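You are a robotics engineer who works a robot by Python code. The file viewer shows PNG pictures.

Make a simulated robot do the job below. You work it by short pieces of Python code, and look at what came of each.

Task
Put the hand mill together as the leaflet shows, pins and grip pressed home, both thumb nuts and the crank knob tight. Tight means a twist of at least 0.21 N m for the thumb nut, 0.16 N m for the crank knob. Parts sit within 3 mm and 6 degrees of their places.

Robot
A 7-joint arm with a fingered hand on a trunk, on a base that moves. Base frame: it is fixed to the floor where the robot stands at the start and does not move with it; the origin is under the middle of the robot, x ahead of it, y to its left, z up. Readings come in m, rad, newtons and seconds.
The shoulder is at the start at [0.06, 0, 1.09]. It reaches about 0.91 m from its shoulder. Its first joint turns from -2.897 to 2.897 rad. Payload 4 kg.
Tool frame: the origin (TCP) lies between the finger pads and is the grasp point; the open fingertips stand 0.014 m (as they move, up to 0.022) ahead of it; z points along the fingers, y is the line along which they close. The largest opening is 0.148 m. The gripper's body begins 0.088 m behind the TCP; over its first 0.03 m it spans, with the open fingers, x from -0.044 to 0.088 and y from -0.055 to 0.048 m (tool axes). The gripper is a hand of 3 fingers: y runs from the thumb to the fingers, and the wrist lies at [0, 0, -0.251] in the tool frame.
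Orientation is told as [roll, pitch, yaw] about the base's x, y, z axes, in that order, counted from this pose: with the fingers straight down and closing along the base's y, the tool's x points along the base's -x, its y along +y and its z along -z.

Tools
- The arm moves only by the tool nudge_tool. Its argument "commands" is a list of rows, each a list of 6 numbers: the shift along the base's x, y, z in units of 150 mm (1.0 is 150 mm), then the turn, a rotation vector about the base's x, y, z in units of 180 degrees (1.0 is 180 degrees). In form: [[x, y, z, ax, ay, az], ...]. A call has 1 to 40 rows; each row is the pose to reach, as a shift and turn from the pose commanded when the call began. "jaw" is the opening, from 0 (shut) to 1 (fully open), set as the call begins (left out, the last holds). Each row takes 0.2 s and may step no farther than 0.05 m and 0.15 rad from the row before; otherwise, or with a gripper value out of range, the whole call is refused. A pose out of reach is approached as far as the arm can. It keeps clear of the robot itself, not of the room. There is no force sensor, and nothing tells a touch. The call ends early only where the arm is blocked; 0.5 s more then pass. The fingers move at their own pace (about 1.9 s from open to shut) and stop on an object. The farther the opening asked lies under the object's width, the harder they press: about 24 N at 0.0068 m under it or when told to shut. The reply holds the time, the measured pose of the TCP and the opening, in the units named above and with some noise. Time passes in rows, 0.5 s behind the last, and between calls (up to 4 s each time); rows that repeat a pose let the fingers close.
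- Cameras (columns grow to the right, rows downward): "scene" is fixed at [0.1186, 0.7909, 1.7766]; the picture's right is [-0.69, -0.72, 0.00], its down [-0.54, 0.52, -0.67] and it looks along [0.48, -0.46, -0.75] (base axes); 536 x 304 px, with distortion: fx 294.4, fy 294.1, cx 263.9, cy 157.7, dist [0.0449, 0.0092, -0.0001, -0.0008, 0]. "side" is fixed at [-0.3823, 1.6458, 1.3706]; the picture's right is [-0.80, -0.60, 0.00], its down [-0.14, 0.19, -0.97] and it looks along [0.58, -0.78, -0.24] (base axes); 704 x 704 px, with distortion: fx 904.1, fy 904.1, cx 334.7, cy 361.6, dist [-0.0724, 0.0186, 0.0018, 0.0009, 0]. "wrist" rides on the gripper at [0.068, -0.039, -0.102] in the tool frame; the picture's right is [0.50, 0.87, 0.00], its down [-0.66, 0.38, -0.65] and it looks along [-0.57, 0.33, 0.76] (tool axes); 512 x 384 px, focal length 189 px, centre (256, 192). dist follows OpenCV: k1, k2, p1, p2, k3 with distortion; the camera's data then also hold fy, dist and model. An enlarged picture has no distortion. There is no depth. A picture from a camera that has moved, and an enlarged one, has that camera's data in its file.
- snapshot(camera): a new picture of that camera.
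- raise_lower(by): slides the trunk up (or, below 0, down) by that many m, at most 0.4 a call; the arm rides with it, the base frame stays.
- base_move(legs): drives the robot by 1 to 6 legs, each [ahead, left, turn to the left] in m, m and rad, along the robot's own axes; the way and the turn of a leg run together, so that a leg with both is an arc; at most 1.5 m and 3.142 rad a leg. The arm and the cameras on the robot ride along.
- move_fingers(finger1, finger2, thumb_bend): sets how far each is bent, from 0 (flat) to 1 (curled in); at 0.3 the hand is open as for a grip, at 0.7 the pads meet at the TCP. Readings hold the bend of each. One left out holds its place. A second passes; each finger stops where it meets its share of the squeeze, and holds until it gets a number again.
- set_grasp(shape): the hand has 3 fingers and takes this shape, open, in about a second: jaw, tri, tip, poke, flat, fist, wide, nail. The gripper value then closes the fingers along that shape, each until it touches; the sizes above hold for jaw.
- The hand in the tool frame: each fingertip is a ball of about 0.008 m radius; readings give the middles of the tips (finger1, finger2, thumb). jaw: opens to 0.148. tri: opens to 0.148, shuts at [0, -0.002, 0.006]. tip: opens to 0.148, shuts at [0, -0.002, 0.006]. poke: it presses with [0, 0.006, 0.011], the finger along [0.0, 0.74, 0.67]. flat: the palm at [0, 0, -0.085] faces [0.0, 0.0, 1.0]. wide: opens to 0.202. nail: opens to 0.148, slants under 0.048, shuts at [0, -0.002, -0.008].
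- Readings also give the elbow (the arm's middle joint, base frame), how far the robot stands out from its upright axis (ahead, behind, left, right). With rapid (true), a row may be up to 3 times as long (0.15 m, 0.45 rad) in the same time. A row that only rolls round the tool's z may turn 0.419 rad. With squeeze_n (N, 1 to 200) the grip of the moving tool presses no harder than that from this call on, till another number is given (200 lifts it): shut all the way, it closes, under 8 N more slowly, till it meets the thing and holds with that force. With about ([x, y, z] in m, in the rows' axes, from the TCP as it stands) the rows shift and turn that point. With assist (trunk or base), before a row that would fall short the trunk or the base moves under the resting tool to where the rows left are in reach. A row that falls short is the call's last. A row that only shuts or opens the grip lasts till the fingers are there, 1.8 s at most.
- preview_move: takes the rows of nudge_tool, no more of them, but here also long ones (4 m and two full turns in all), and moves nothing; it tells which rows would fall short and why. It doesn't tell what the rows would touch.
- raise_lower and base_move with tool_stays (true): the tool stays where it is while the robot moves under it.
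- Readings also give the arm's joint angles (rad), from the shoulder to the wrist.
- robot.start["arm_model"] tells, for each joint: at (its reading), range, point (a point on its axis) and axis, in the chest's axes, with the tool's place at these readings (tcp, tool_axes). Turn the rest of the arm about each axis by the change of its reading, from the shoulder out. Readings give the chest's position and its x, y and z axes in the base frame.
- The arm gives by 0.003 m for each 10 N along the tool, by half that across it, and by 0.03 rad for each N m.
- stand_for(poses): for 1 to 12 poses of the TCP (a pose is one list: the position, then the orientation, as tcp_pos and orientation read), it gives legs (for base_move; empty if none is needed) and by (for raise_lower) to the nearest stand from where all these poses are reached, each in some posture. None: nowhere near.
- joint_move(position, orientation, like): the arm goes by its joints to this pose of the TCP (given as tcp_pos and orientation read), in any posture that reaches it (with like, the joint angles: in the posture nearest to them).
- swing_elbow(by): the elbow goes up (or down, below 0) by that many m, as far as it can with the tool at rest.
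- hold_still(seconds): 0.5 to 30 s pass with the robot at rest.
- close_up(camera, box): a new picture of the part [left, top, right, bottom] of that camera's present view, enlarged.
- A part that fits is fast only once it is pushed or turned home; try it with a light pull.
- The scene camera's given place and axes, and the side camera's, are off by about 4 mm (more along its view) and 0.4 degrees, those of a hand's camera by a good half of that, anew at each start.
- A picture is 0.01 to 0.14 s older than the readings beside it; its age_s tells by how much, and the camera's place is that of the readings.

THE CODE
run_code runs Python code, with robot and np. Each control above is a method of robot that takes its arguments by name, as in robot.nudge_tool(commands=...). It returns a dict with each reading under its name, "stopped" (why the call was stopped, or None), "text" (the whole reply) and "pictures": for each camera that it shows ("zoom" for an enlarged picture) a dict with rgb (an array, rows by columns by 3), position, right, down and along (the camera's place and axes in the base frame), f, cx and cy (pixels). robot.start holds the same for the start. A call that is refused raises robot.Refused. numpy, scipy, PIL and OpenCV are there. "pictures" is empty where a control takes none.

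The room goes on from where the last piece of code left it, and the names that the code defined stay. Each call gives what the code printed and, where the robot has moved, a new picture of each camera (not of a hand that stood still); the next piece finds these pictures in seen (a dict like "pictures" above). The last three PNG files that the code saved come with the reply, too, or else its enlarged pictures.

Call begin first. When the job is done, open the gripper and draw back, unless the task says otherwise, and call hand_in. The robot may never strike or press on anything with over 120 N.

Request:
begin()

```text
The code runs in /workdir/runs/start0.
t: 0.0
tcp_pos: [0.3551, -0.1246, 1.1358]
orientation: [0.0, -0.001, 0.001]
grip_width: 0.1478
shape: jaw
bend: [0.3, 0.3, 0.3]
fingertips: [[0.0707, 0.0416, 0.0057], [-0.0707, 0.0413, 0.0059], [-0.0002, -0.082, 0.006]]
joint angles: [-0.981, -0.349, -1.107, 1.929, -0.316, 1.384, -1.611]
elbow: [0.03, -0.0992, 1.4129]
trunk travel left (down, up): [-0.525, 0.065]
robot x, y, heading: [-0.0031, 0.0004, 0.001]
stands out: [0.438, 0.285, 0.324, 0.261]
chest position: [0.0003, 0.0005, 1.0896]
chest axes: [[1.0, 0.0, 0.0], [0.0, 1.0, 0.0], [0.0, 0.0, 1.0]]
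at 0 s; pictures: scene, wrist, side
```

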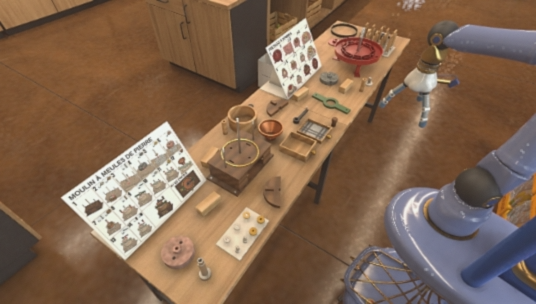

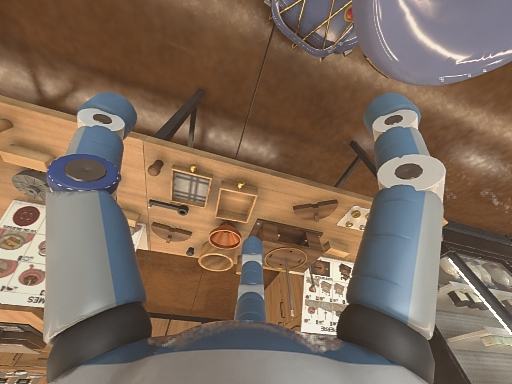

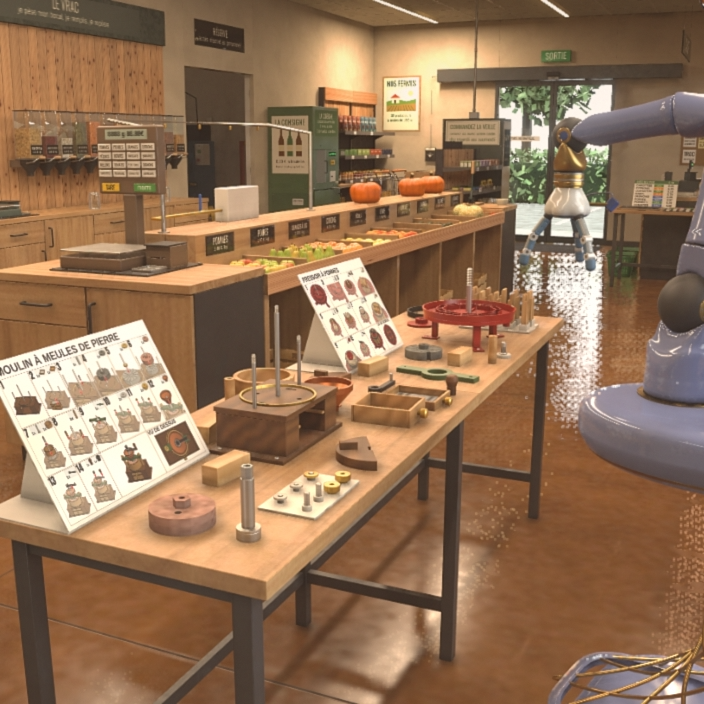

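```python
import numpy as np, cv2, json
from PIL import Image
print({k:v for k,v in robot.start.items() if k not in ('pictures','text')})
def save(p,name,scale=1):
    im=Image.fromarray(np.asarray(p['rgb'] if isinstance(p,dict) else p).astype(np.uint8))
    if scale!=1: im=im.resize((int(im.width*scale),int(im.height*scale)),Image.LANCZOS)
    im.save(name)
r=robot.close_up(camera='side',box=[0,310,220,540])
print(r['text']); print({k:v for k,v in r['pictures']['zoom'].items() if k!='rgb'}, r['pictures']['zoom']['rgb'].shape)
save(r['pictures']['zoom'],'a.png')
r=robot.close_up(camera='scene',box=[55,115,215,265])
save(r['pictures']['zoom'],'b.png')
r=robot.close_up(camera='side',box=[130,280,500,560])
save(r['pictures']['zoom'],'c.png')
```

```text
{'stopped': None, 't': 0.0, 'tcp_pos': [0.3551, -0.1246, 1.1358], 'orientation': [0.0, -0.001, 0.001], 'grip_width': 0.1478, 'shape': 'jaw', 'bend': [0.3, 0.3, 0.3], 'fingertips': [[0.0707, 0.0416, 0.0057], [-0.0707, 0.0413, 0.0059], [-0.0002, -0.082, 0.006]], 'joint angles': [-0.981, -0.349, -1.107, 1.929, -0.316, 1.384, -1.611], 'elbow': [0.03, -0.0992, 1.4129], 'trunk travel left (down, up)': [-0.525, 0.065], 'robot x, y, heading': [-0.0031, 0.0004, 0.001], 'stands out': [0.438, 0.285, 0.324, 0.261], 'chest position': [0.0003, 0.0005, 1.0896], 'chest axes': [[1.0, 0.0, 0.0], [0.0, 1.0, 0.0], [0.0, 0.0, 1.0]], 'arm_model': {'at': [-0.98035, -0.34819, -1.10602, 1.92824, -0.31573, 1.38405, -1.61076], 'range': [[-2.86234, 2.86234], [-1.46608, 2.05949], [-2.56563, 2.56563], [0.03491, 2.56563], [-2.86234, 2.86234], [-2.00713, 2.00713], [-3.00197, 3.00197]], 'point': [[0.06, 0.0, -0.1617], [0.06, 0.0, 0.0002], [0.0408, -0.0286, 0.0951], [0.0317, -0.1008, 0.3222], [0.1393, -0.1165, 0.3371], [0.3552, -0.1251, 0.2962], [0.3552, -0.1251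, 0.2262]], 'axis': [[0.0, 0.0, -1.0], [-0.8306, 0.5568, 0.0], [-0.19, -0.2835, 0.94], [0.0955, 0.9475, 0.3051], [0.9818, -0.0392, -0.1856], [0.0398, 0.9992, -0.0001], [0.0001, -0.0001, -1.0]], 'slides': [False, False, False, False, False, False, False], 'tcp': [0.3553, -0.1251, 0.0456], 'tool_axes': [[-1.0, -0.0001, -0.0001], [-0.0001, 1.0, -0.0001], [0.0001, -0.0001, -1.0]]}}
3.02 times; it has an f, cx and cy of its own
{'position': array([-0.3823,  1.6458,  1.3706]), 'right': array([-0.8005, -0.5994,  0.    ]), 'down': array([-0.1423,  0.19  , -0.9714]), 'along': array([ 0.5822, -0.7776, -0.2374]), 'f': 2734.5, 'cx': 1038.3, 'cy': 158.4, 'age_s': 0.04} (704, 704, 3)
at 0 s; pictures: a.png, b.png, c.png
```

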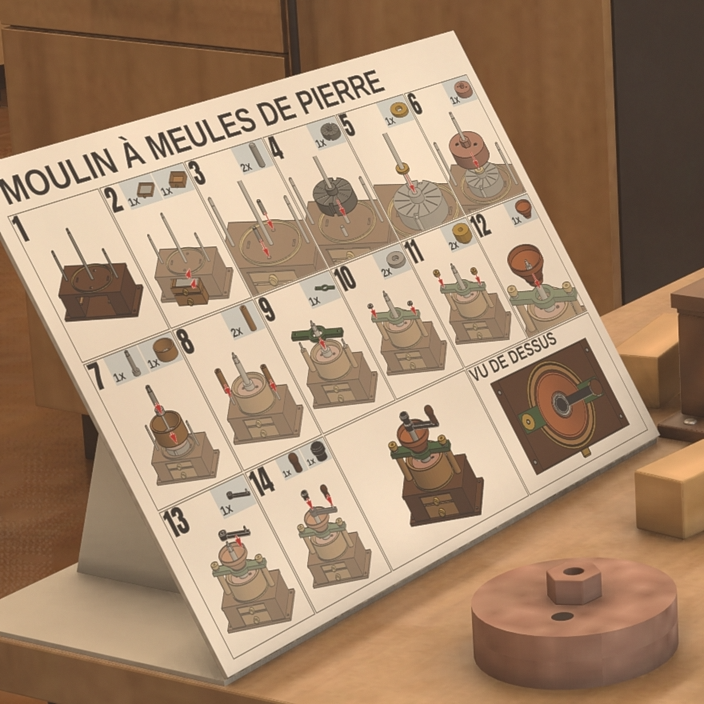

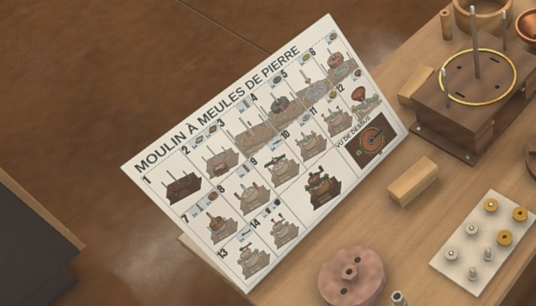

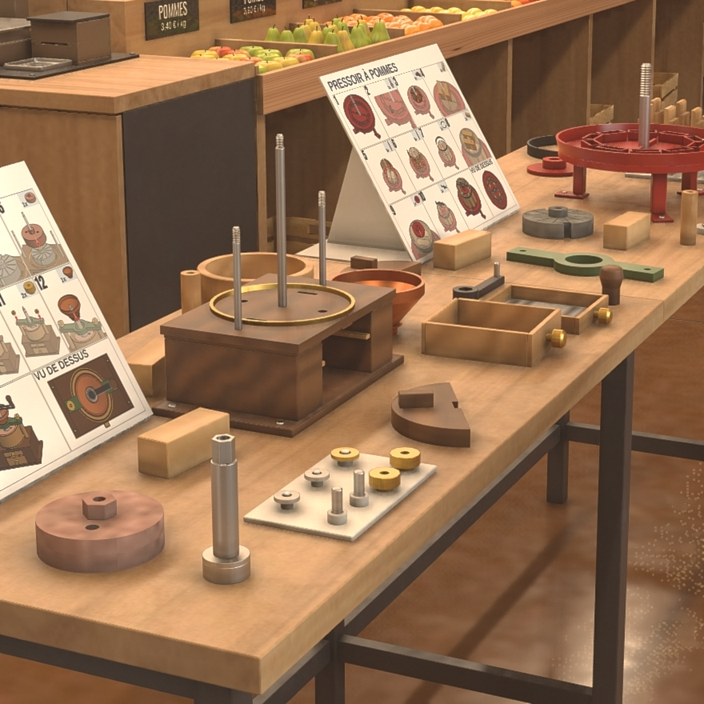

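```python
def zoom(cam,box,name=None):
    r=robot.close_up(camera=cam,box=[int(v) for v in box])
    p=r['pictures']['zoom']
    if name: save(p,name)
    return p
zoom('side',[0,345,100,445],'a.png')
zoom('side',[70,325,175,430],'b.png')
zoom('side',[20,400,130,510],'c.png')
```

```text
at 0 s; pictures: a.png, b.png, c.png
```

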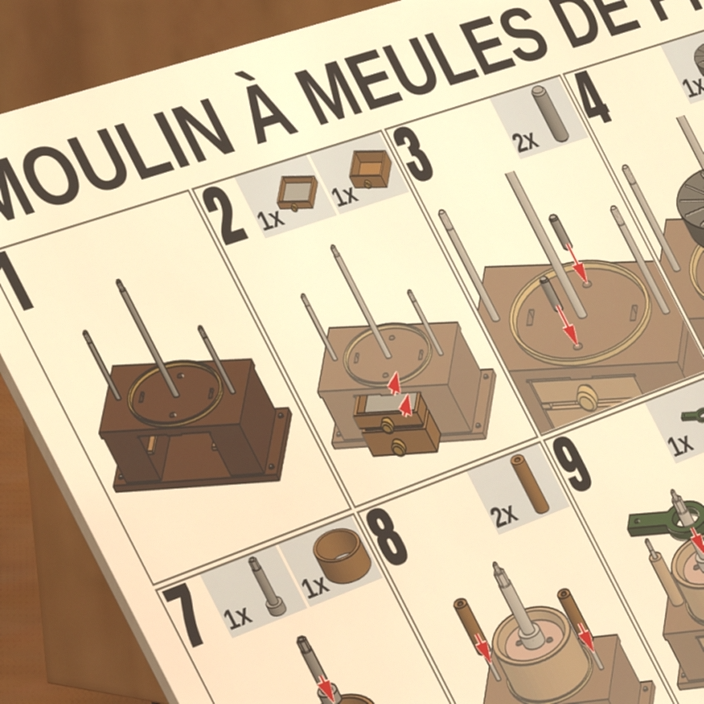

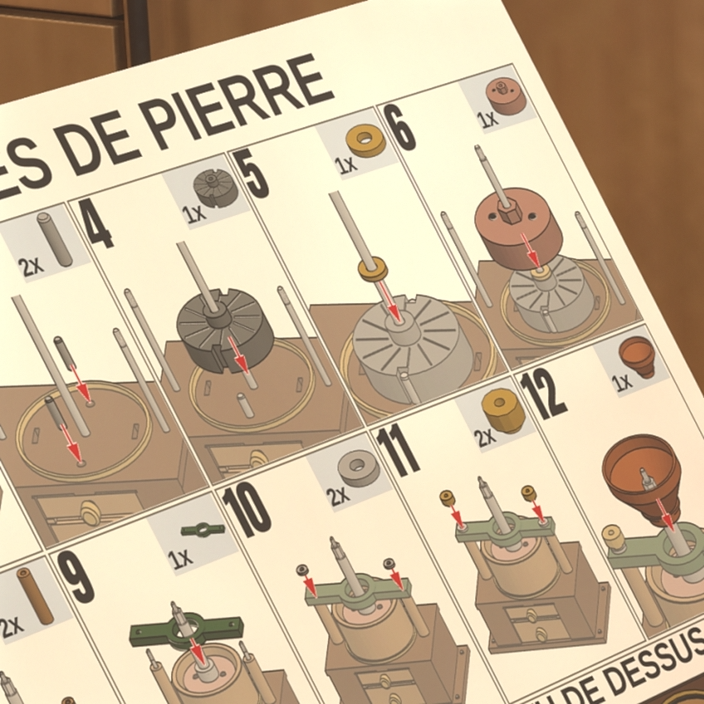

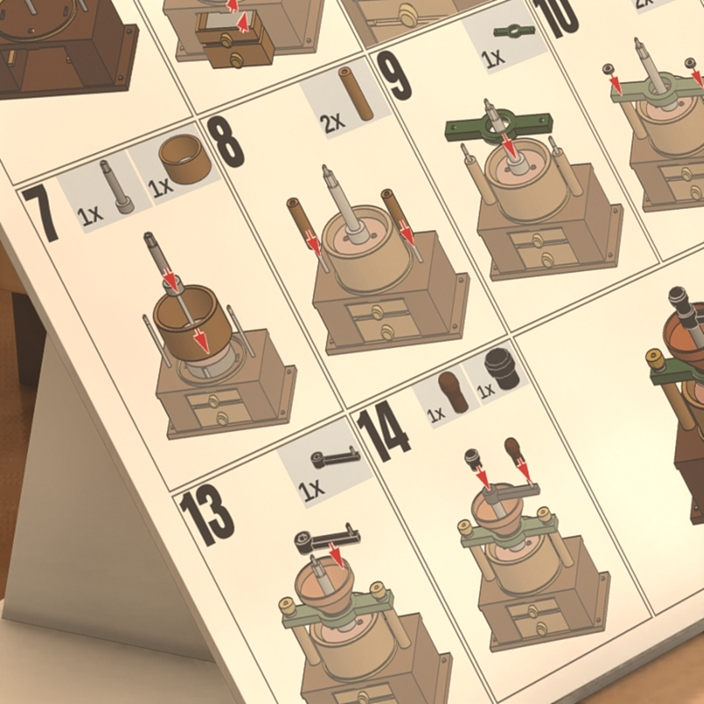

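```python
zoom('side',[105,410,210,500],'a.png')
zoom('side',[40,455,130,535],'b.png')
zoom('side',[245,445,365,545],'c.png')
```

```text
at 0 s; pictures: a.png, b.png, c.png
```

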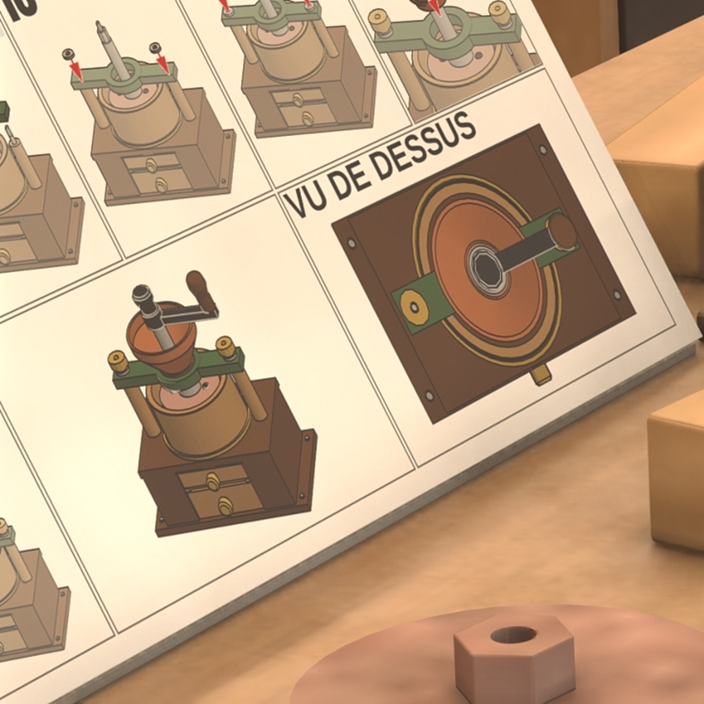

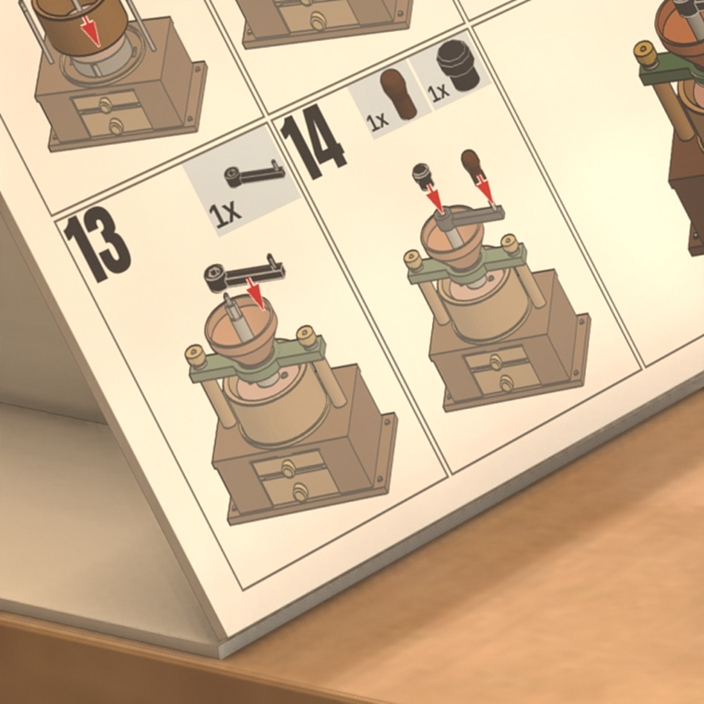

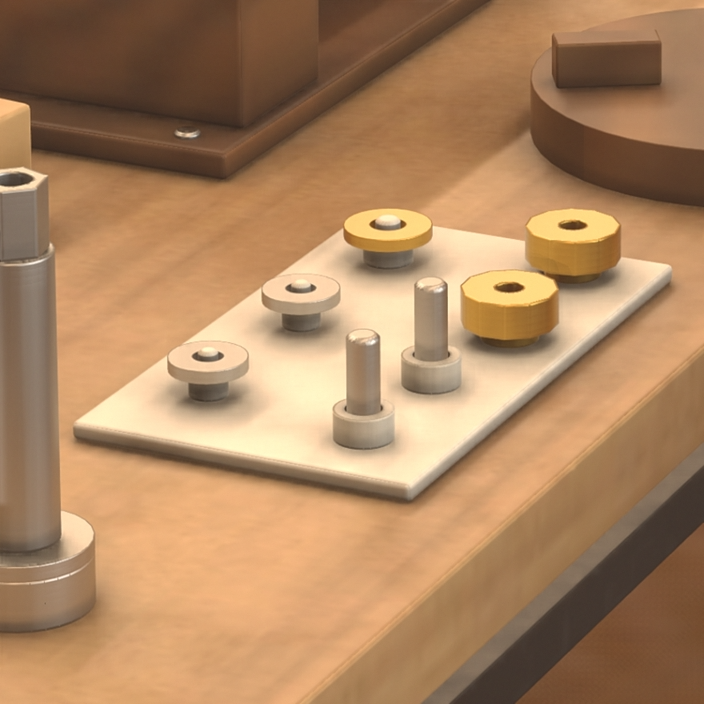

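```python
zoom('side',[190,300,360,470],'a.png')
zoom('side',[340,330,490,450],'b.png')
zoom('side',[400,255,550,375],'c.png')
```

```text
at 0 s; pictures: a.png, b.png, c.png
```

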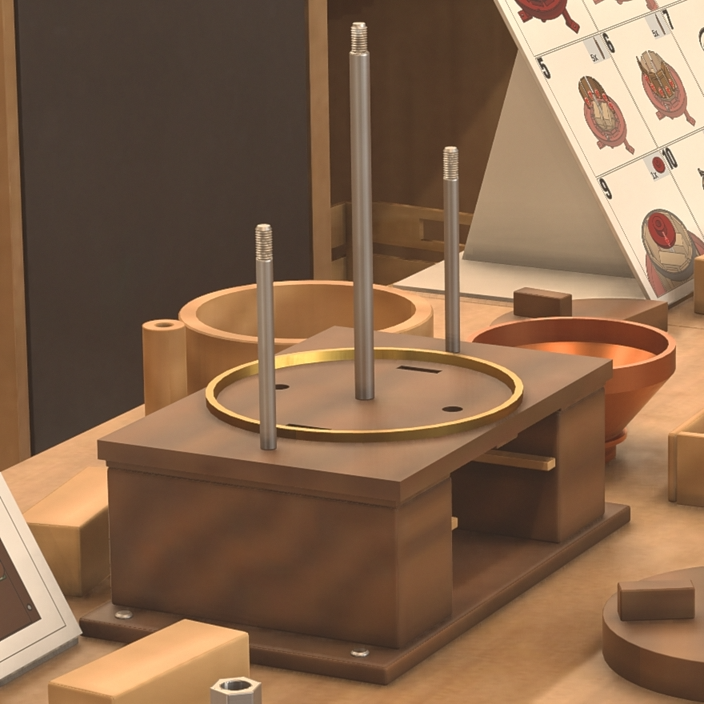

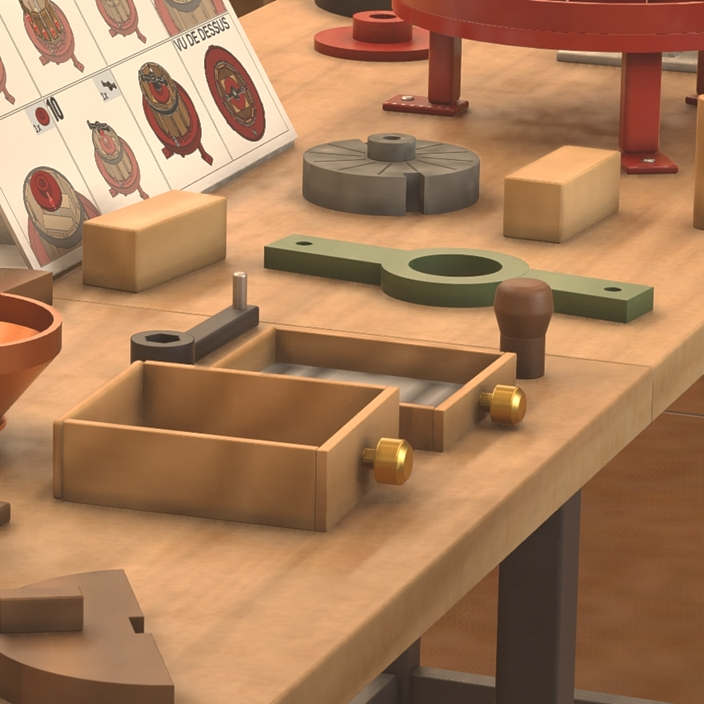

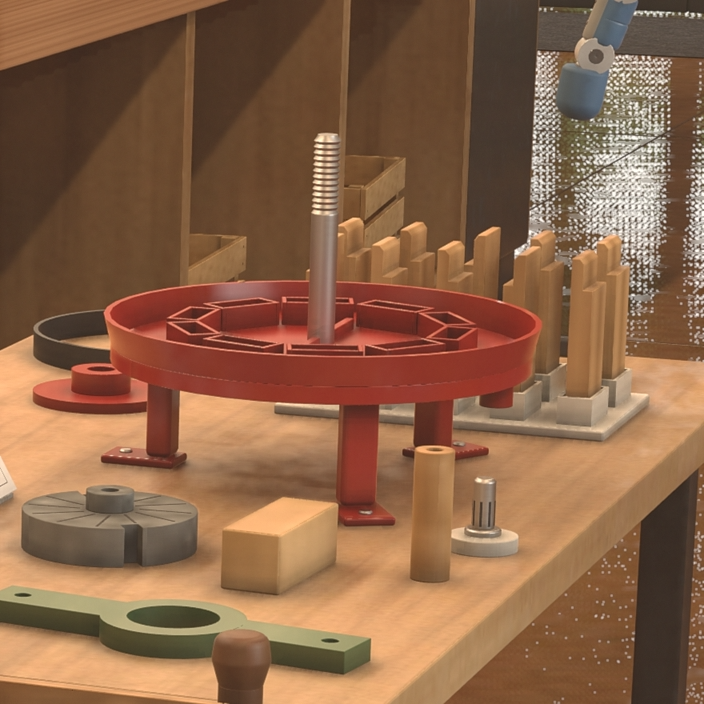

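```python
for n,b in zip('abc',[[150,190,290,285],[195,95,335,190],[275,45,415,135]]):
    p=zoom('scene',b); save(p,n+'.png',2)
```

```text
at 0 s; pictures: a.png, b.png, c.png
```

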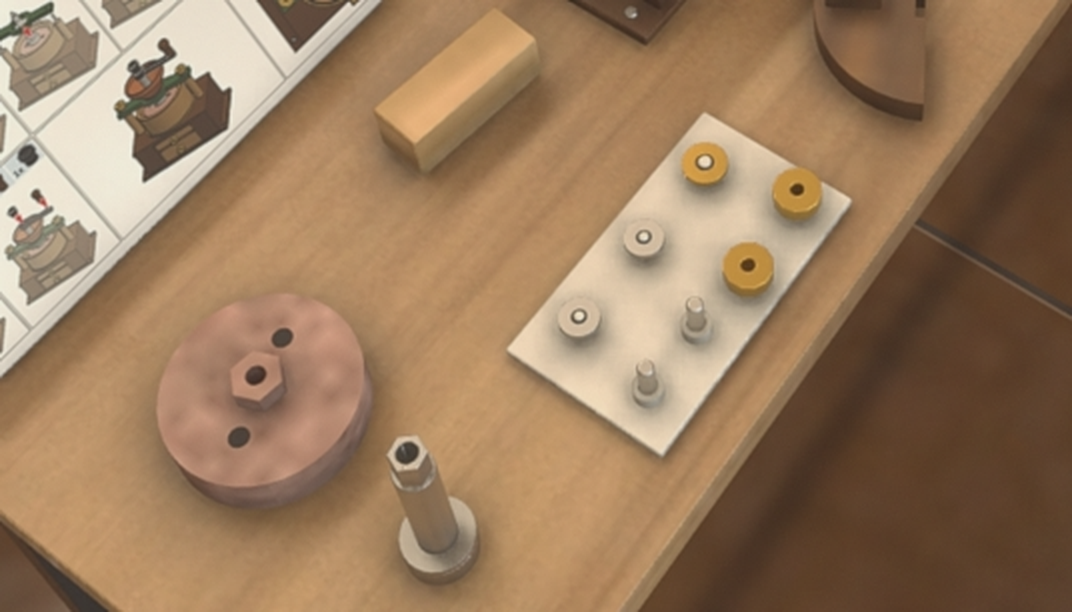

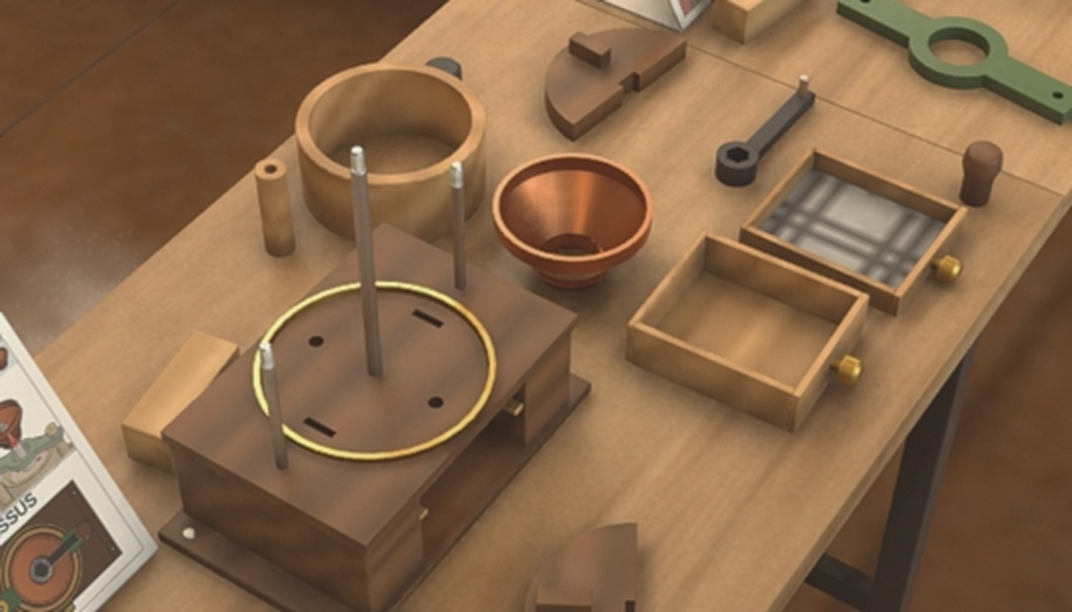

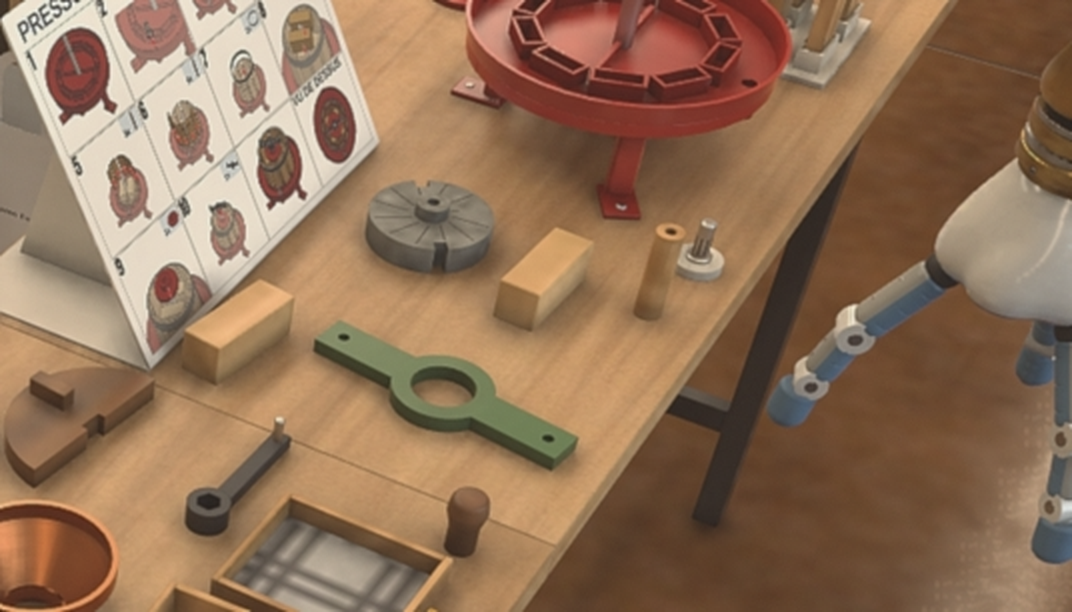

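```python
from scipy.spatial.transform import Rotation as Rot
from scipy.optimize import least_squares
np.set_printoptions(precision=4,suppress=True,linewidth=160)
for k,p in robot.start['pictures'].items(): print(k,{a:b for a,b in p.items() if a!='rgb'})
def camR(p):
    R=np.array([p['right'],p['down'],p['along']],float).T
    u,s,vt=np.linalg.svd(R); return u@vt
def ray(p,uv):
    fx=p['f']; fy=p.get('fy',fx)
    if p.get('dist') is not None:
        K=np.array([[fx,0,p['cx']],[0,fy,p['cy']],[0,0,1]])
        n=cv2.undistortPoints(np.array([[uv]],float),K,np.array(p['dist'],float))[0,0]
    else: n=np.array([(uv[0]-p['cx'])/fx,(uv[1]-p['cy'])/fy])
    d=camR(p)@np.array([n[0],n[1],1.]); return np.array(p['position'],float),d/np.linalg.norm(d)
def proj(p,X):
    X=np.atleast_2d(np.array(X,float)); c=(X-np.array(p['position']))@camR(p)
    fx=p['f']; fy=p.get('fy',fx)
    if p.get('dist') is not None:
        K=np.array([[fx,0,p['cx']],[0,fy,p['cy']],[0,0,1]])
        return cv2.projectPoints(c,np.zeros(3),np.zeros(3),K,np.array(p['dist'],float))[0][:,0]
    return np.c_[fx*c[:,0]/c[:,2]+p['cx'],fy*c[:,1]/c[:,2]+p['cy']]
def onz(p,uv,z):
    o,d=ray(p,uv); return o+d*(z-o[2])/d[2]
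def tri(obs):
    A=np.zeros((3,3));b=np.zeros(3);rs=[]
    for p,uv in obs:
        o,d=ray(p,uv);M=np.eye(3)-np.outer(d,d);A+=M;b+=M@o;rs.append((M,o))
    X=np.linalg.solve(A,b); return X,[round(float(np.linalg.norm(M@(X-o))),4) for M,o in rs]
sA=zoom('side',[190,300,360,470]); sB=zoom('side',[340,330,490,450]); sT=zoom('side',[245,445,365,545]); sC=zoom('side',[400,255,550,375])
cT=zoom('scene',[150,190,290,285]); cA=zoom('scene',[195,95,335,190]); cB=zoom('scene',[275,45,415,135])
h=lambda u,v:(u/2,v/2)
for n,a,b in [('spindle top',(sA,(359,24)),(cA,h(357,150))),('spindle foot',(sA,(365,398)),(cA,h(375,373))),('postL top',(sA,(263,226)),(cA,h(266,345))),('postL foot',(sA,(269,447)),(cA,h(281,465))),('postR top',(sA,(450,148)),(cA,h(457,165))),('postR foot',(sA,(453,351)),(cA,h(460,286))),('hole front',(sA,(452,409)),(cA,h(436,402))),('hole back',(sA,(281,386)),(cA,h(316,341))),
  ('tray c1',(sT,(411,490)),(cT,h(662,454))),('tray c2',(sT,(75,427)),(cT,h(508,350))),('tray c3',(sT,(670,267)),(cT,h(851,200))),('nut1',(sT,(509,287)),(cT,h(748,265))),('nut2',(sT,(572,225)),(cT,h(797,189))),('pin1',(sT,(363,333)),(cT,h(645,366))),
  ('bridge h1',(sB,(304,243)),(cB,h(344,337))),('bridge h2',(sB,(612,289)),(cB,h(548,438))),('bed',(sB,(392,138)),(cB,h(432,202))),('grip',(sB,(524,284)),(cB,h(468,495))),('spacer2',(sC,(433,450)),(cB,h(671,232))),('spacer1',(sA,(163,325)),(cA,h(270,168))),('drawer foot',(sB,(326,528)),(cA,h(796,430)))]:
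    print(n,*tri([a,b]))
```

```text
scene {'position': array([0.1186, 0.7909, 1.7766]), 'right': array([-0.6928, -0.7211,  0.    ]), 'down': array([-0.5373,  0.5162, -0.667 ]), 'along': array([ 0.4809, -0.4621, -0.7451]), 'f': 294.4, 'cx': 263.9, 'cy': 157.7, 'fy': 294.1, 'dist': array([ 0.0449,  0.0092, -0.0001, -0.0008,  0.    ]), 'model': 'radial', 'age_s': 0.04}
wrist {'position': array([ 0.2867, -0.1643,  1.2356]), 'right': array([-0.5006,  0.8657, -0.0001]), 'down': array([0.6547, 0.3787, 0.6542]), 'along': array([ 0.5664,  0.3274, -0.7562]), 'f': 189.0, 'cx': 256.0, 'cy': 192.0, 'age_s': 0.043}
side {'position': array([-0.3823,  1.6458,  1.3706]), 'right': array([-0.8005, -0.5994,  0.    ]), 'down': array([-0.1423,  0.19  , -0.9714]), 'along': array([ 0.5822, -0.7776, -0.2374]), 'f': 904.1, 'cx': 334.7, 'cy': 361.6, 'fy': 904.1, 'dist': array([-0.0724,  0.0186,  0.0018,  0.0009,  0.    ]), 'model': 'radial', 'age_s': 0.04}
spindle top [0.7993 0.2709 1.0467] [0.0039, 0.0039]
spindle foot [0.7984 0.2724 0.8562] [0.0043, 0.0043]
postL top [0.7794 0.3657 0.9654] [0.0036, 0.0036]
postL foot [0.7786 0.3673 0.8571] [0.0046, 0.0046]
postR top [0.8197 0.1761 0.9654] [0.0039, 0.0039]
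postR foot [0.8192 0.1769 0.8565] [0.0046, 0.0046]
hole front [0.752  0.2602 0.8556] [0.0042, 0.0042]
hole back [0.8469 0.2819 0.8568] [0.0049, 0.0049]
tray c1 [0.4794 0.5561 0.7646] [0.0041, 0.0041]
tray c2 [0.5847 0.5796 0.7652] [0.004, 0.004]
tray c3 [0.5186 0.3742 0.7657] [0.0041, 0.0041]
nut1 [0.5225 0.4529 0.783 ] [0.0041, 0.0041]
nut2 [0.5388 0.3989 0.7827] [0.0042, 0.0042]
pin1 [0.5102 0.5388 0.799 ] [0.0042, 0.0042]
bridge h1 [ 0.8998 -0.3763  0.7734] [0.0055, 0.0055]
bridge h2 [ 0.7062 -0.3909  0.7726] [0.0055, 0.0055]
bed [ 0.9527 -0.5577  0.7963] [0.0066, 0.0066]
grip [ 0.6864 -0.2536  0.8074] [0.0065, 0.0065]
spacer2 [ 0.7554 -0.6067  0.8379] [0.0052, 0.0052]
spacer1 [1.021  0.1843 0.8407] [0.0046, 0.0046]
drawer foot [0.6208 0.0396 0.7612] [0.0042, 0.0042]
at 0 s; pictures: 021_zoom.png, 022_zoom.png, 023_zoom.png
```

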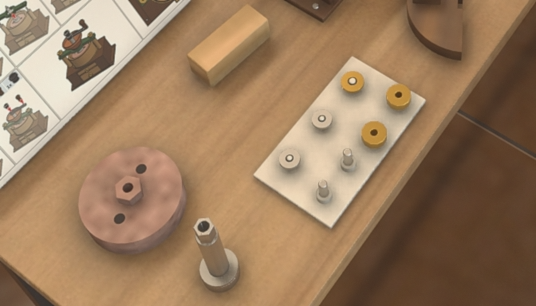

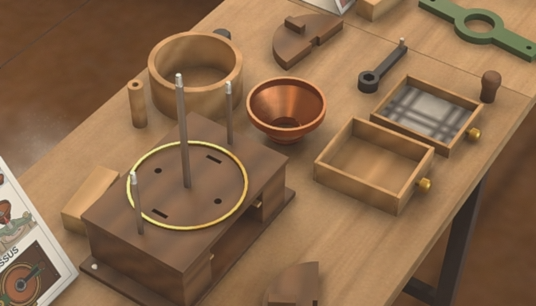

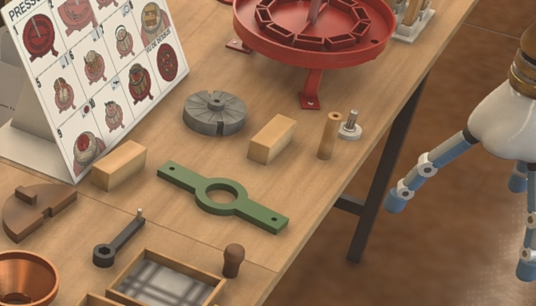

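```python
import time
t0=time.time()
L=[]
for i in range(8):
    r=robot.hold_still(seconds=0.5); L.append(r['tcp_pos']+r['orientation']+[r['grip_width']]+r['chest position']+r['robot x, y, heading'])
print(np.array(L)); print(np.std(L,0)); print(time.time()-t0, r['t'])
print(r['text'])
zoom('side',[500,330,704,704],'a.png'); p=zoom('scene',[330,100,536,304]); save(p,'b.png',1.5)
z=0.76
print('edge',onz(cT,h(640,585),z),onz(cT,h(1060,5),z),onz(cA,h(1060,200),z),onz(cB,h(940,10),z))
print([m for m in dir(robot) if not m.startswith('_')])
```

```text
[[ 0.3552 -0.1246  1.1358  0.     -0.001   0.001   0.1478  0.0003  0.0005  1.0896 -0.0031  0.0004  0.001 ]
 [ 0.3551 -0.1246  1.1358  0.     -0.001   0.001   0.1478  0.0003  0.0005  1.0896 -0.0031  0.0004  0.001 ]
 [ 0.3551 -0.1246  1.1358  0.     -0.001   0.001   0.1478  0.0003  0.0005  1.0896 -0.0031  0.0004  0.001 ]
 [ 0.3552 -0.1246  1.1358  0.     -0.001   0.001   0.1478  0.0003  0.0005  1.0896 -0.0031  0.0004  0.001 ]
 [ 0.3551 -0.1246  1.1358  0.     -0.001   0.001   0.1478  0.0003  0.0005  1.0896 -0.0031  0.0004  0.001 ]
 [ 0.3551 -0.1246  1.1358  0.     -0.001   0.001   0.1478  0.0003  0.0005  1.0896 -0.0031  0.0004  0.001 ]
 [ 0.3552 -0.1246  1.1358  0.     -0.001   0.001   0.1478  0.0003  0.0005  1.0896 -0.0031  0.0004  0.001 ]
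 [ 0.3552 -0.1246  1.1358  0.     -0.001   0.001   0.1478  0.0003  0.0005  1.0896 -0.0031  0.0004  0.001 ]]
[0. 0. 0. 0. 0. 0. 0. 0. 0. 0. 0. 0. 0.]
2.634215831756592 4.1
t: 4.1
tcp_pos: [0.3552, -0.1246, 1.1358]
orientation: [0.0, -0.001, 0.001]
grip_width: 0.1478
shape: jaw
bend: [0.3, 0.3, 0.3]
fingertips: [[0.0707, 0.0416, 0.0057], [-0.0707, 0.0413, 0.0059], [-0.0002, -0.082, 0.006]]
joint angles: [-0.981, -0.349, -1.107, 1.929, -0.316, 1.384, -1.611]
elbow: [0.03, -0.0992, 1.4129]
trunk travel left (down, up): [-0.525, 0.065]
robot x, y, heading: [-0.0031, 0.0004, 0.001]
stands out: [0.438, 0.285, 0.324, 0.261]
chest position: [0.0003, 0.0005, 1.0896]
chest axes: [[1.0, 0.0, 0.0], [0.0, 1.0, 0.0], [0.0, 0.0, 1.0]]
edge [0.4396 0.611  0.76  ] [0.5322 0.1765 0.76  ] [ 0.6387 -0.2952  0.76  ] [ 0.8477 -1.259   0.76  ]
['Refused', 'start']
at 4 s; pictures: scene, wrist, side, a.png, b.png
```

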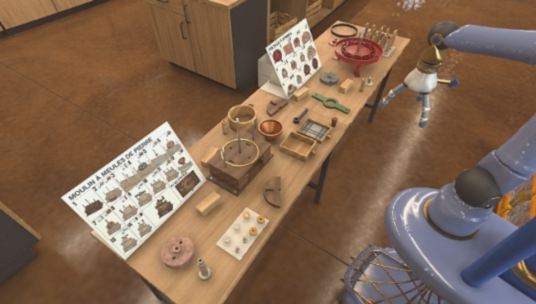

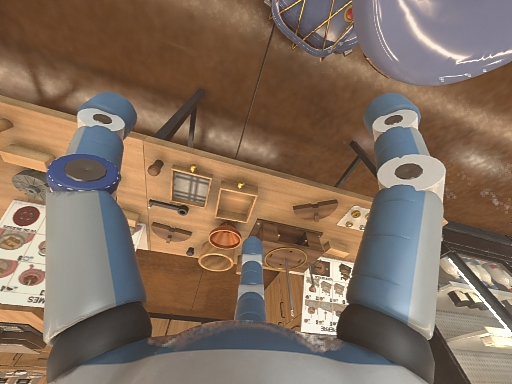

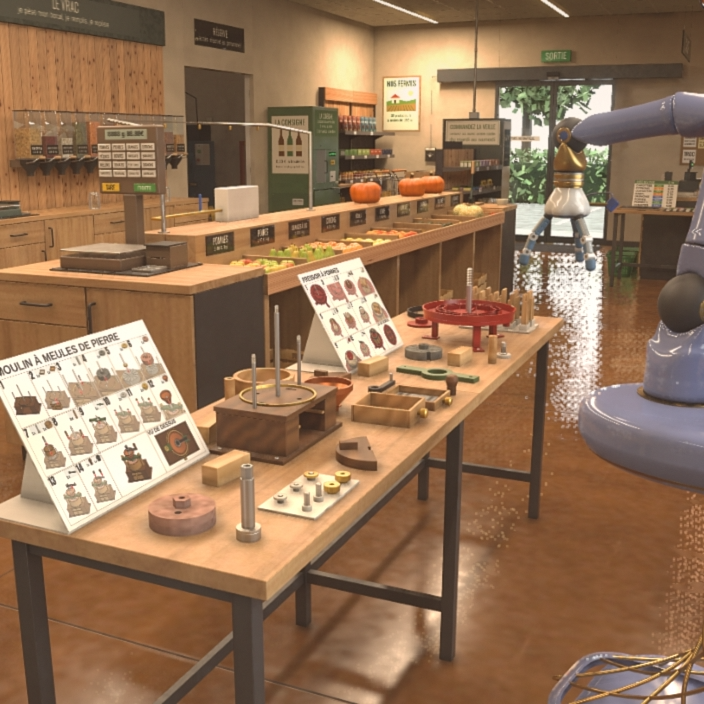

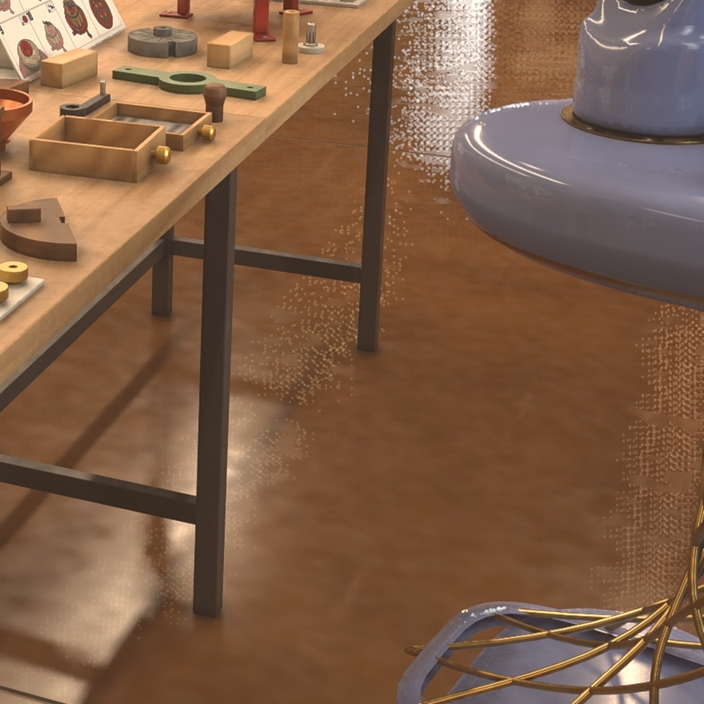

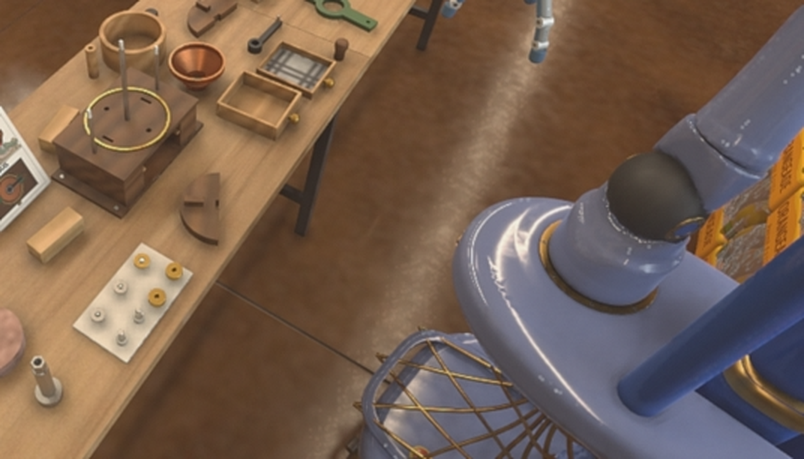

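```python
R0=np.diag([-1.,1,-1])
TH=0.215; NA=np.array([np.cos(TH),np.sin(TH),0]); NB=np.array([-np.sin(TH),np.cos(TH),0]); EZ=np.array([0,0,1.])
def T(a,b,z): return a*NA+b*NB+z*EZ
def AB(p): p=np.array(p); return np.stack([p@NA,p@NB,p[...,2]],-1)
def o2R(o): return Rot.from_euler('xyz',o).as_matrix()@R0
def R2o(R): return Rot.from_matrix(R@R0.T).as_euler('xyz').tolist()
def Rz(a): return Rot.from_rotvec([0,0,a]).as_matrix()
def RV(v): return Rot.from_rotvec(np.array(v,float)).as_matrix()
def Rdown(yaw): return Rz(yaw)@R0
S={}
def upd(r,quiet=True):
    if 'tcp_pos' in r:
        S.update({k:v for k,v in r.items() if k!='pictures'})
        S['p']=np.array(r['tcp_pos']); S['R']=o2R(r['orientation'])
    if r.get('stopped'): print('STOPPED:',r['stopped'])
    return r
def st():
    print('t',S['t'],'p',S['p'],'ab',AB(S['p']),'o',S['orientation'],'w',S['grip_width'],'q',S['joint angles'])
def hold(s=0.5): return upd(robot.hold_still(seconds=s))
def rows_for(dp,rv,step=0.03,astep=0.12):
    n=int(max(1,np.ceil(np.linalg.norm(dp)/step),np.ceil(np.linalg.norm(rv)/astep)))
    return [list(np.r_[np.array(dp)*(i/n)/0.15,np.array(rv)*(i/n)/np.pi]) for i in range(1,n+1)]
def rel(dp=(0,0,0),rv=(0,0,0),step=0.03,astep=0.12,extra=0,**kw):
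    dp=np.array(dp,float); rv=np.array(rv,float)
    n=int(max(1,np.ceil(np.linalg.norm(dp)/step),np.ceil(np.linalg.norm(rv)/astep)))
    k=int(np.ceil((n+extra)/40)) if n+extra>40 else 1
    if k>1: k=int(np.ceil(n/(40-extra)))
    for j in range(k):
        rows=rows_for(dp/k,rv/k,step,astep)
        if j==k-1: rows+= [rows[-1]]*extra
        r=upd(robot.nudge_tool(commands=[[float(x) for x in w] for w in rows],**kw))
        if r.get('stopped'): break
    return r
def goto(p=None,R=None,step=0.03,astep=0.12,**kw):
    dp=np.zeros(3) if p is None else np.array(p)-S['p']
    rv=np.zeros(3) if R is None else Rot.from_matrix(R@S['R'].T).as_rotvec()
    return rel(dp,rv,step,astep,**kw)
def base_to(a,b,head=TH,**kw):
    x,y,hd=S['robot x, y, heading']; c=np.array(S['chest position']); x,y=c[0],c[1]
    d=Rz(-hd)@(T(a,b,0)-np.array([x,y,0]))
    legs=[]
    if abs(head-hd)>0.02:
        legs.append([0,0,float(head-hd)]); d=Rz(-head)@(T(a,b,0)-np.array([x,y,0]))
    legs.append([float(d[0]),float(d[1]),0])
    r=upd(robot.base_move(legs=legs,**kw)); print('base',AB(np.array(S['chest position'])),S['robot x, y, heading'],S['stands out']); return r
hold()
r=base_to(0.21,0.0); print(r['text'])
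```

```text
base [ 0.2111 -0.0002  1.0901] [0.2024, 0.0458, 0.217] [0.438, 0.34, 0.324, 0.292]
t: 7.8
tcp_pos: [0.579, -0.0019, 1.1358]
orientation: [0.0, -0.001, 0.215]
grip_width: 0.1478
shape: jaw
bend: [0.3, 0.3, 0.3]
fingertips: [[0.0707, 0.0416, 0.0057], [-0.0707, 0.0413, 0.0059], [-0.0002, -0.082, 0.006]]
joint angles: [-0.981, -0.347, -1.107, 1.929, -0.316, 1.384, -1.611]
elbow: [0.2595, -0.048, 1.4131]
trunk travel left (down, up): [-0.525, 0.065]
robot x, y, heading: [0.2024, 0.0458, 0.217]
stands out: [0.438, 0.34, 0.324, 0.292]
chest position: [0.2063, 0.0448, 1.0901]
chest axes: [[0.9768, 0.2144, 0.0001], [-0.2144, 0.9768, 0.0], [-0.0001, 0.0, 1.0]]
at 8 s; pictures: scene, wrist, side
```

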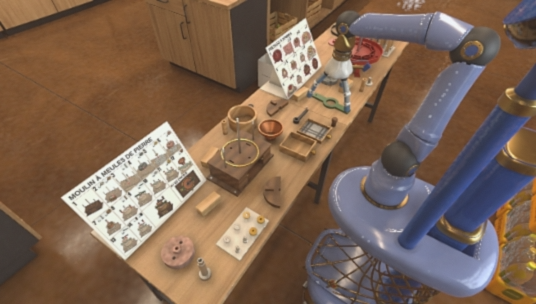

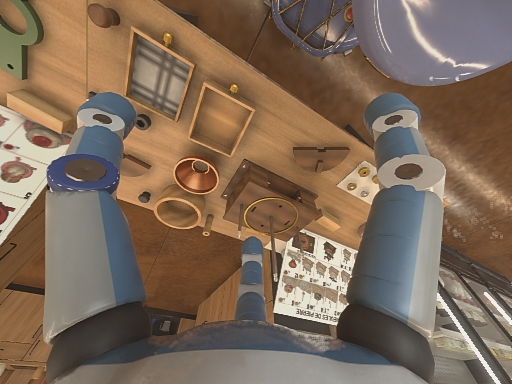

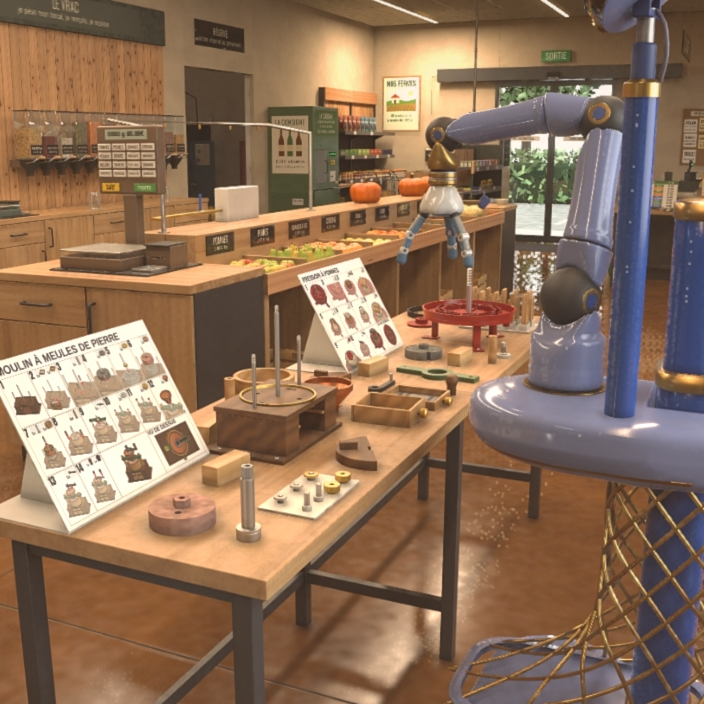

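```python
AM=robot.start['arm_model']
q0=np.array(AM['at']); QR=np.array(AM['range']); AP=np.array(AM['point']); AX=np.array(AM['axis']); AX/=np.linalg.norm(AX,axis=1)[:,None]
def fk_c(q,all=False):
    R=np.eye(3); t=np.zeros(3); pts=[]
    for i in range(7):
        pts.append(R@AP[i]+t)
        Ri=RV(AX[i]*(q[i]-q0[i])); ti=AP[i]-Ri@AP[i]
        t=R@ti+t; R=R@Ri
    p=R@np.array(AM['tcp'])+t; Rt=R@np.array(AM['tool_axes']).T
    return (p,Rt,pts) if all else (p,Rt)
def chest(): return np.array(S['chest position']),np.array(S['chest axes']).T
def fk(q):
    c,Rc=chest(); p,R=fk_c(q); return c+Rc@p,Rc@R
def ik(p,R,q=None,ch=None):
    c,Rc=ch or chest(); pc=Rc.T@(np.array(p)-c); Rr=Rc.T@R
    qs=np.array(S['joint angles'] if q is None else q,float)
    def f(x):
        a,b=fk_c(x); return np.r_[(a-pc)*10,Rot.from_matrix(b@Rr.T).as_rotvec()*3,(x-qs)*0.003]
    s=least_squares(f,np.clip(qs,QR[:,0]+1e-3,QR[:,1]-1e-3),bounds=(QR[:,0],QR[:,1])); return s.x,float(np.linalg.norm(s.fun[:3])/10),float(np.linalg.norm(s.fun[3:6])/3)
print(fk(S['joint angles'])[0],S['p'])
print(np.linalg.norm(AP[3]-AP[1]),np.linalg.norm(AP[5]-AP[3]))
for a in (0.84,0.9,0.95):
  for z in (0.8,0.9,1.05,1.15,1.2):
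    print(a,z,*ik(T(a,0.09,z),Rdown(TH)))
def prev(p,R):
    dp=np.array(p)-S['p']; rv=Rot.from_matrix(R@S['R'].T).as_rotvec()
    return robot.preview_move(commands=[[float(x) for x in np.r_[dp/0.15,rv/np.pi]]])['text']
print(prev(T(0.84,0.09,1.18),Rdown(TH)))
print(prev(T(1.03,-0.04,0.83),Rdown(TH)))
```

```text
[ 0.58   -0.0013  1.1353] [ 0.579  -0.0019  1.1358]
0.33859345829475207 0.32545159394293954
0.84 0.8 [-0.3796  1.0648 -0.3939  1.2542  0.4404  0.9065 -1.6718] 7.340960710840036e-07 1.4886427654109053e-06
0.84 0.9 [-0.4281  0.9107 -0.4863  1.2433  0.4298  1.0885 -1.6647] 7.735136184845867e-07 1.8435674393695194e-06
0.84 1.05 [-0.4371  0.7849 -0.5814  1.0087  0.4018  1.448  -1.62  ] 1.2522412163733646e-06 3.4790482270132796e-06
0.84 1.15 [-0.3207  0.8341 -0.5554  0.565   0.413   1.8035 -1.5435] 3.894577372548941e-06 1.0107606588997634e-05
0.84 1.2 [-0.2122  0.9092 -0.4534  0.2207  0.3974  2.0071 -1.4643] 0.01013554049974576 0.024225624407982593
0.9 0.8 [-0.2894  1.2705 -0.3962  0.7983  0.4194  1.1324 -1.5907] 1.7924406573841275e-06 4.587736803314682e-06
0.9 0.9 [-0.305   1.1272 -0.4492  0.781   0.4193  1.2997 -1.5877] 1.9273282441734034e-06 5.247426640779951e-06
0.9 1.05 [-0.1971  1.1553 -0.5104  0.2208  0.4763  1.7835 -1.4826] 0.0031495177494802983 0.008346786481819609
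0.9 1.15 [-0.2131  1.0182 -0.6357  0.2204  0.5781  1.8725 -1.4949] 0.0270756500721337 0.06959402481386376
0.9 1.2 [-0.1989  0.9412 -0.4763  0.2204  0.4261  1.8945 -1.4793] 0.042323603481497905 0.10735421751147872
0.95 0.8 [-0.2078  1.5537 -0.7886  0.2205  0.8011  1.3974 -1.5198] 0.012948792713867749 0.03589209945125649
0.95 0.9 [-0.203   1.4009 -0.7254  0.2204  0.7156  1.5364 -1.5125] 0.013813299036969928 0.03841436376920533
0.95 1.05 [-0.1969  1.1766 -0.6204  0.2204  0.5869  1.6976 -1.5024] 0.03155906918809199 0.08576333091526013
0.95 1.15 [-0.1966  1.0369 -0.5804  0.2204  0.5349  1.7735 -1.4986] 0.05408331469740191 0.14392769190260984
0.95 1.2 [-0.1871  0.966  -0.471   0.2203  0.428   1.7968 -1.4879] 0.06833566960829815 0.18016491599579143
would fall short: row 1 (row 1: joint 6 at its end (1 is at the shoulder); short by 0.008 m and 0.0 rad; the last pose is in reach with the trunk moved by 0.05 m; with assist the robot looks for a place from which the rows are in reach)
fingertips at the last pose, as now bent (base frame): [[0.724, 0.292, 1.174], [0.862, 0.323, 1.173], [0.819, 0.187, 1.174]]
would fall short: row 1 (row 1: joint 1, 2 at its end (1 is at the shoulder); short by 0.126 m and 0.0 rad; no clear posture reaches the last pose from here; it does with the base 0.2 m ahead and 0.0 to the left; with assist the robot looks for a place from which the rows are in reach)
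fingertips at the last pose, as now bent (base frame): [[0.937, 0.206, 0.824], [1.076, 0.236, 0.823], [1.033, 0.101, 0.824]]
at 8 s; pictures: scene, wrist, side
```

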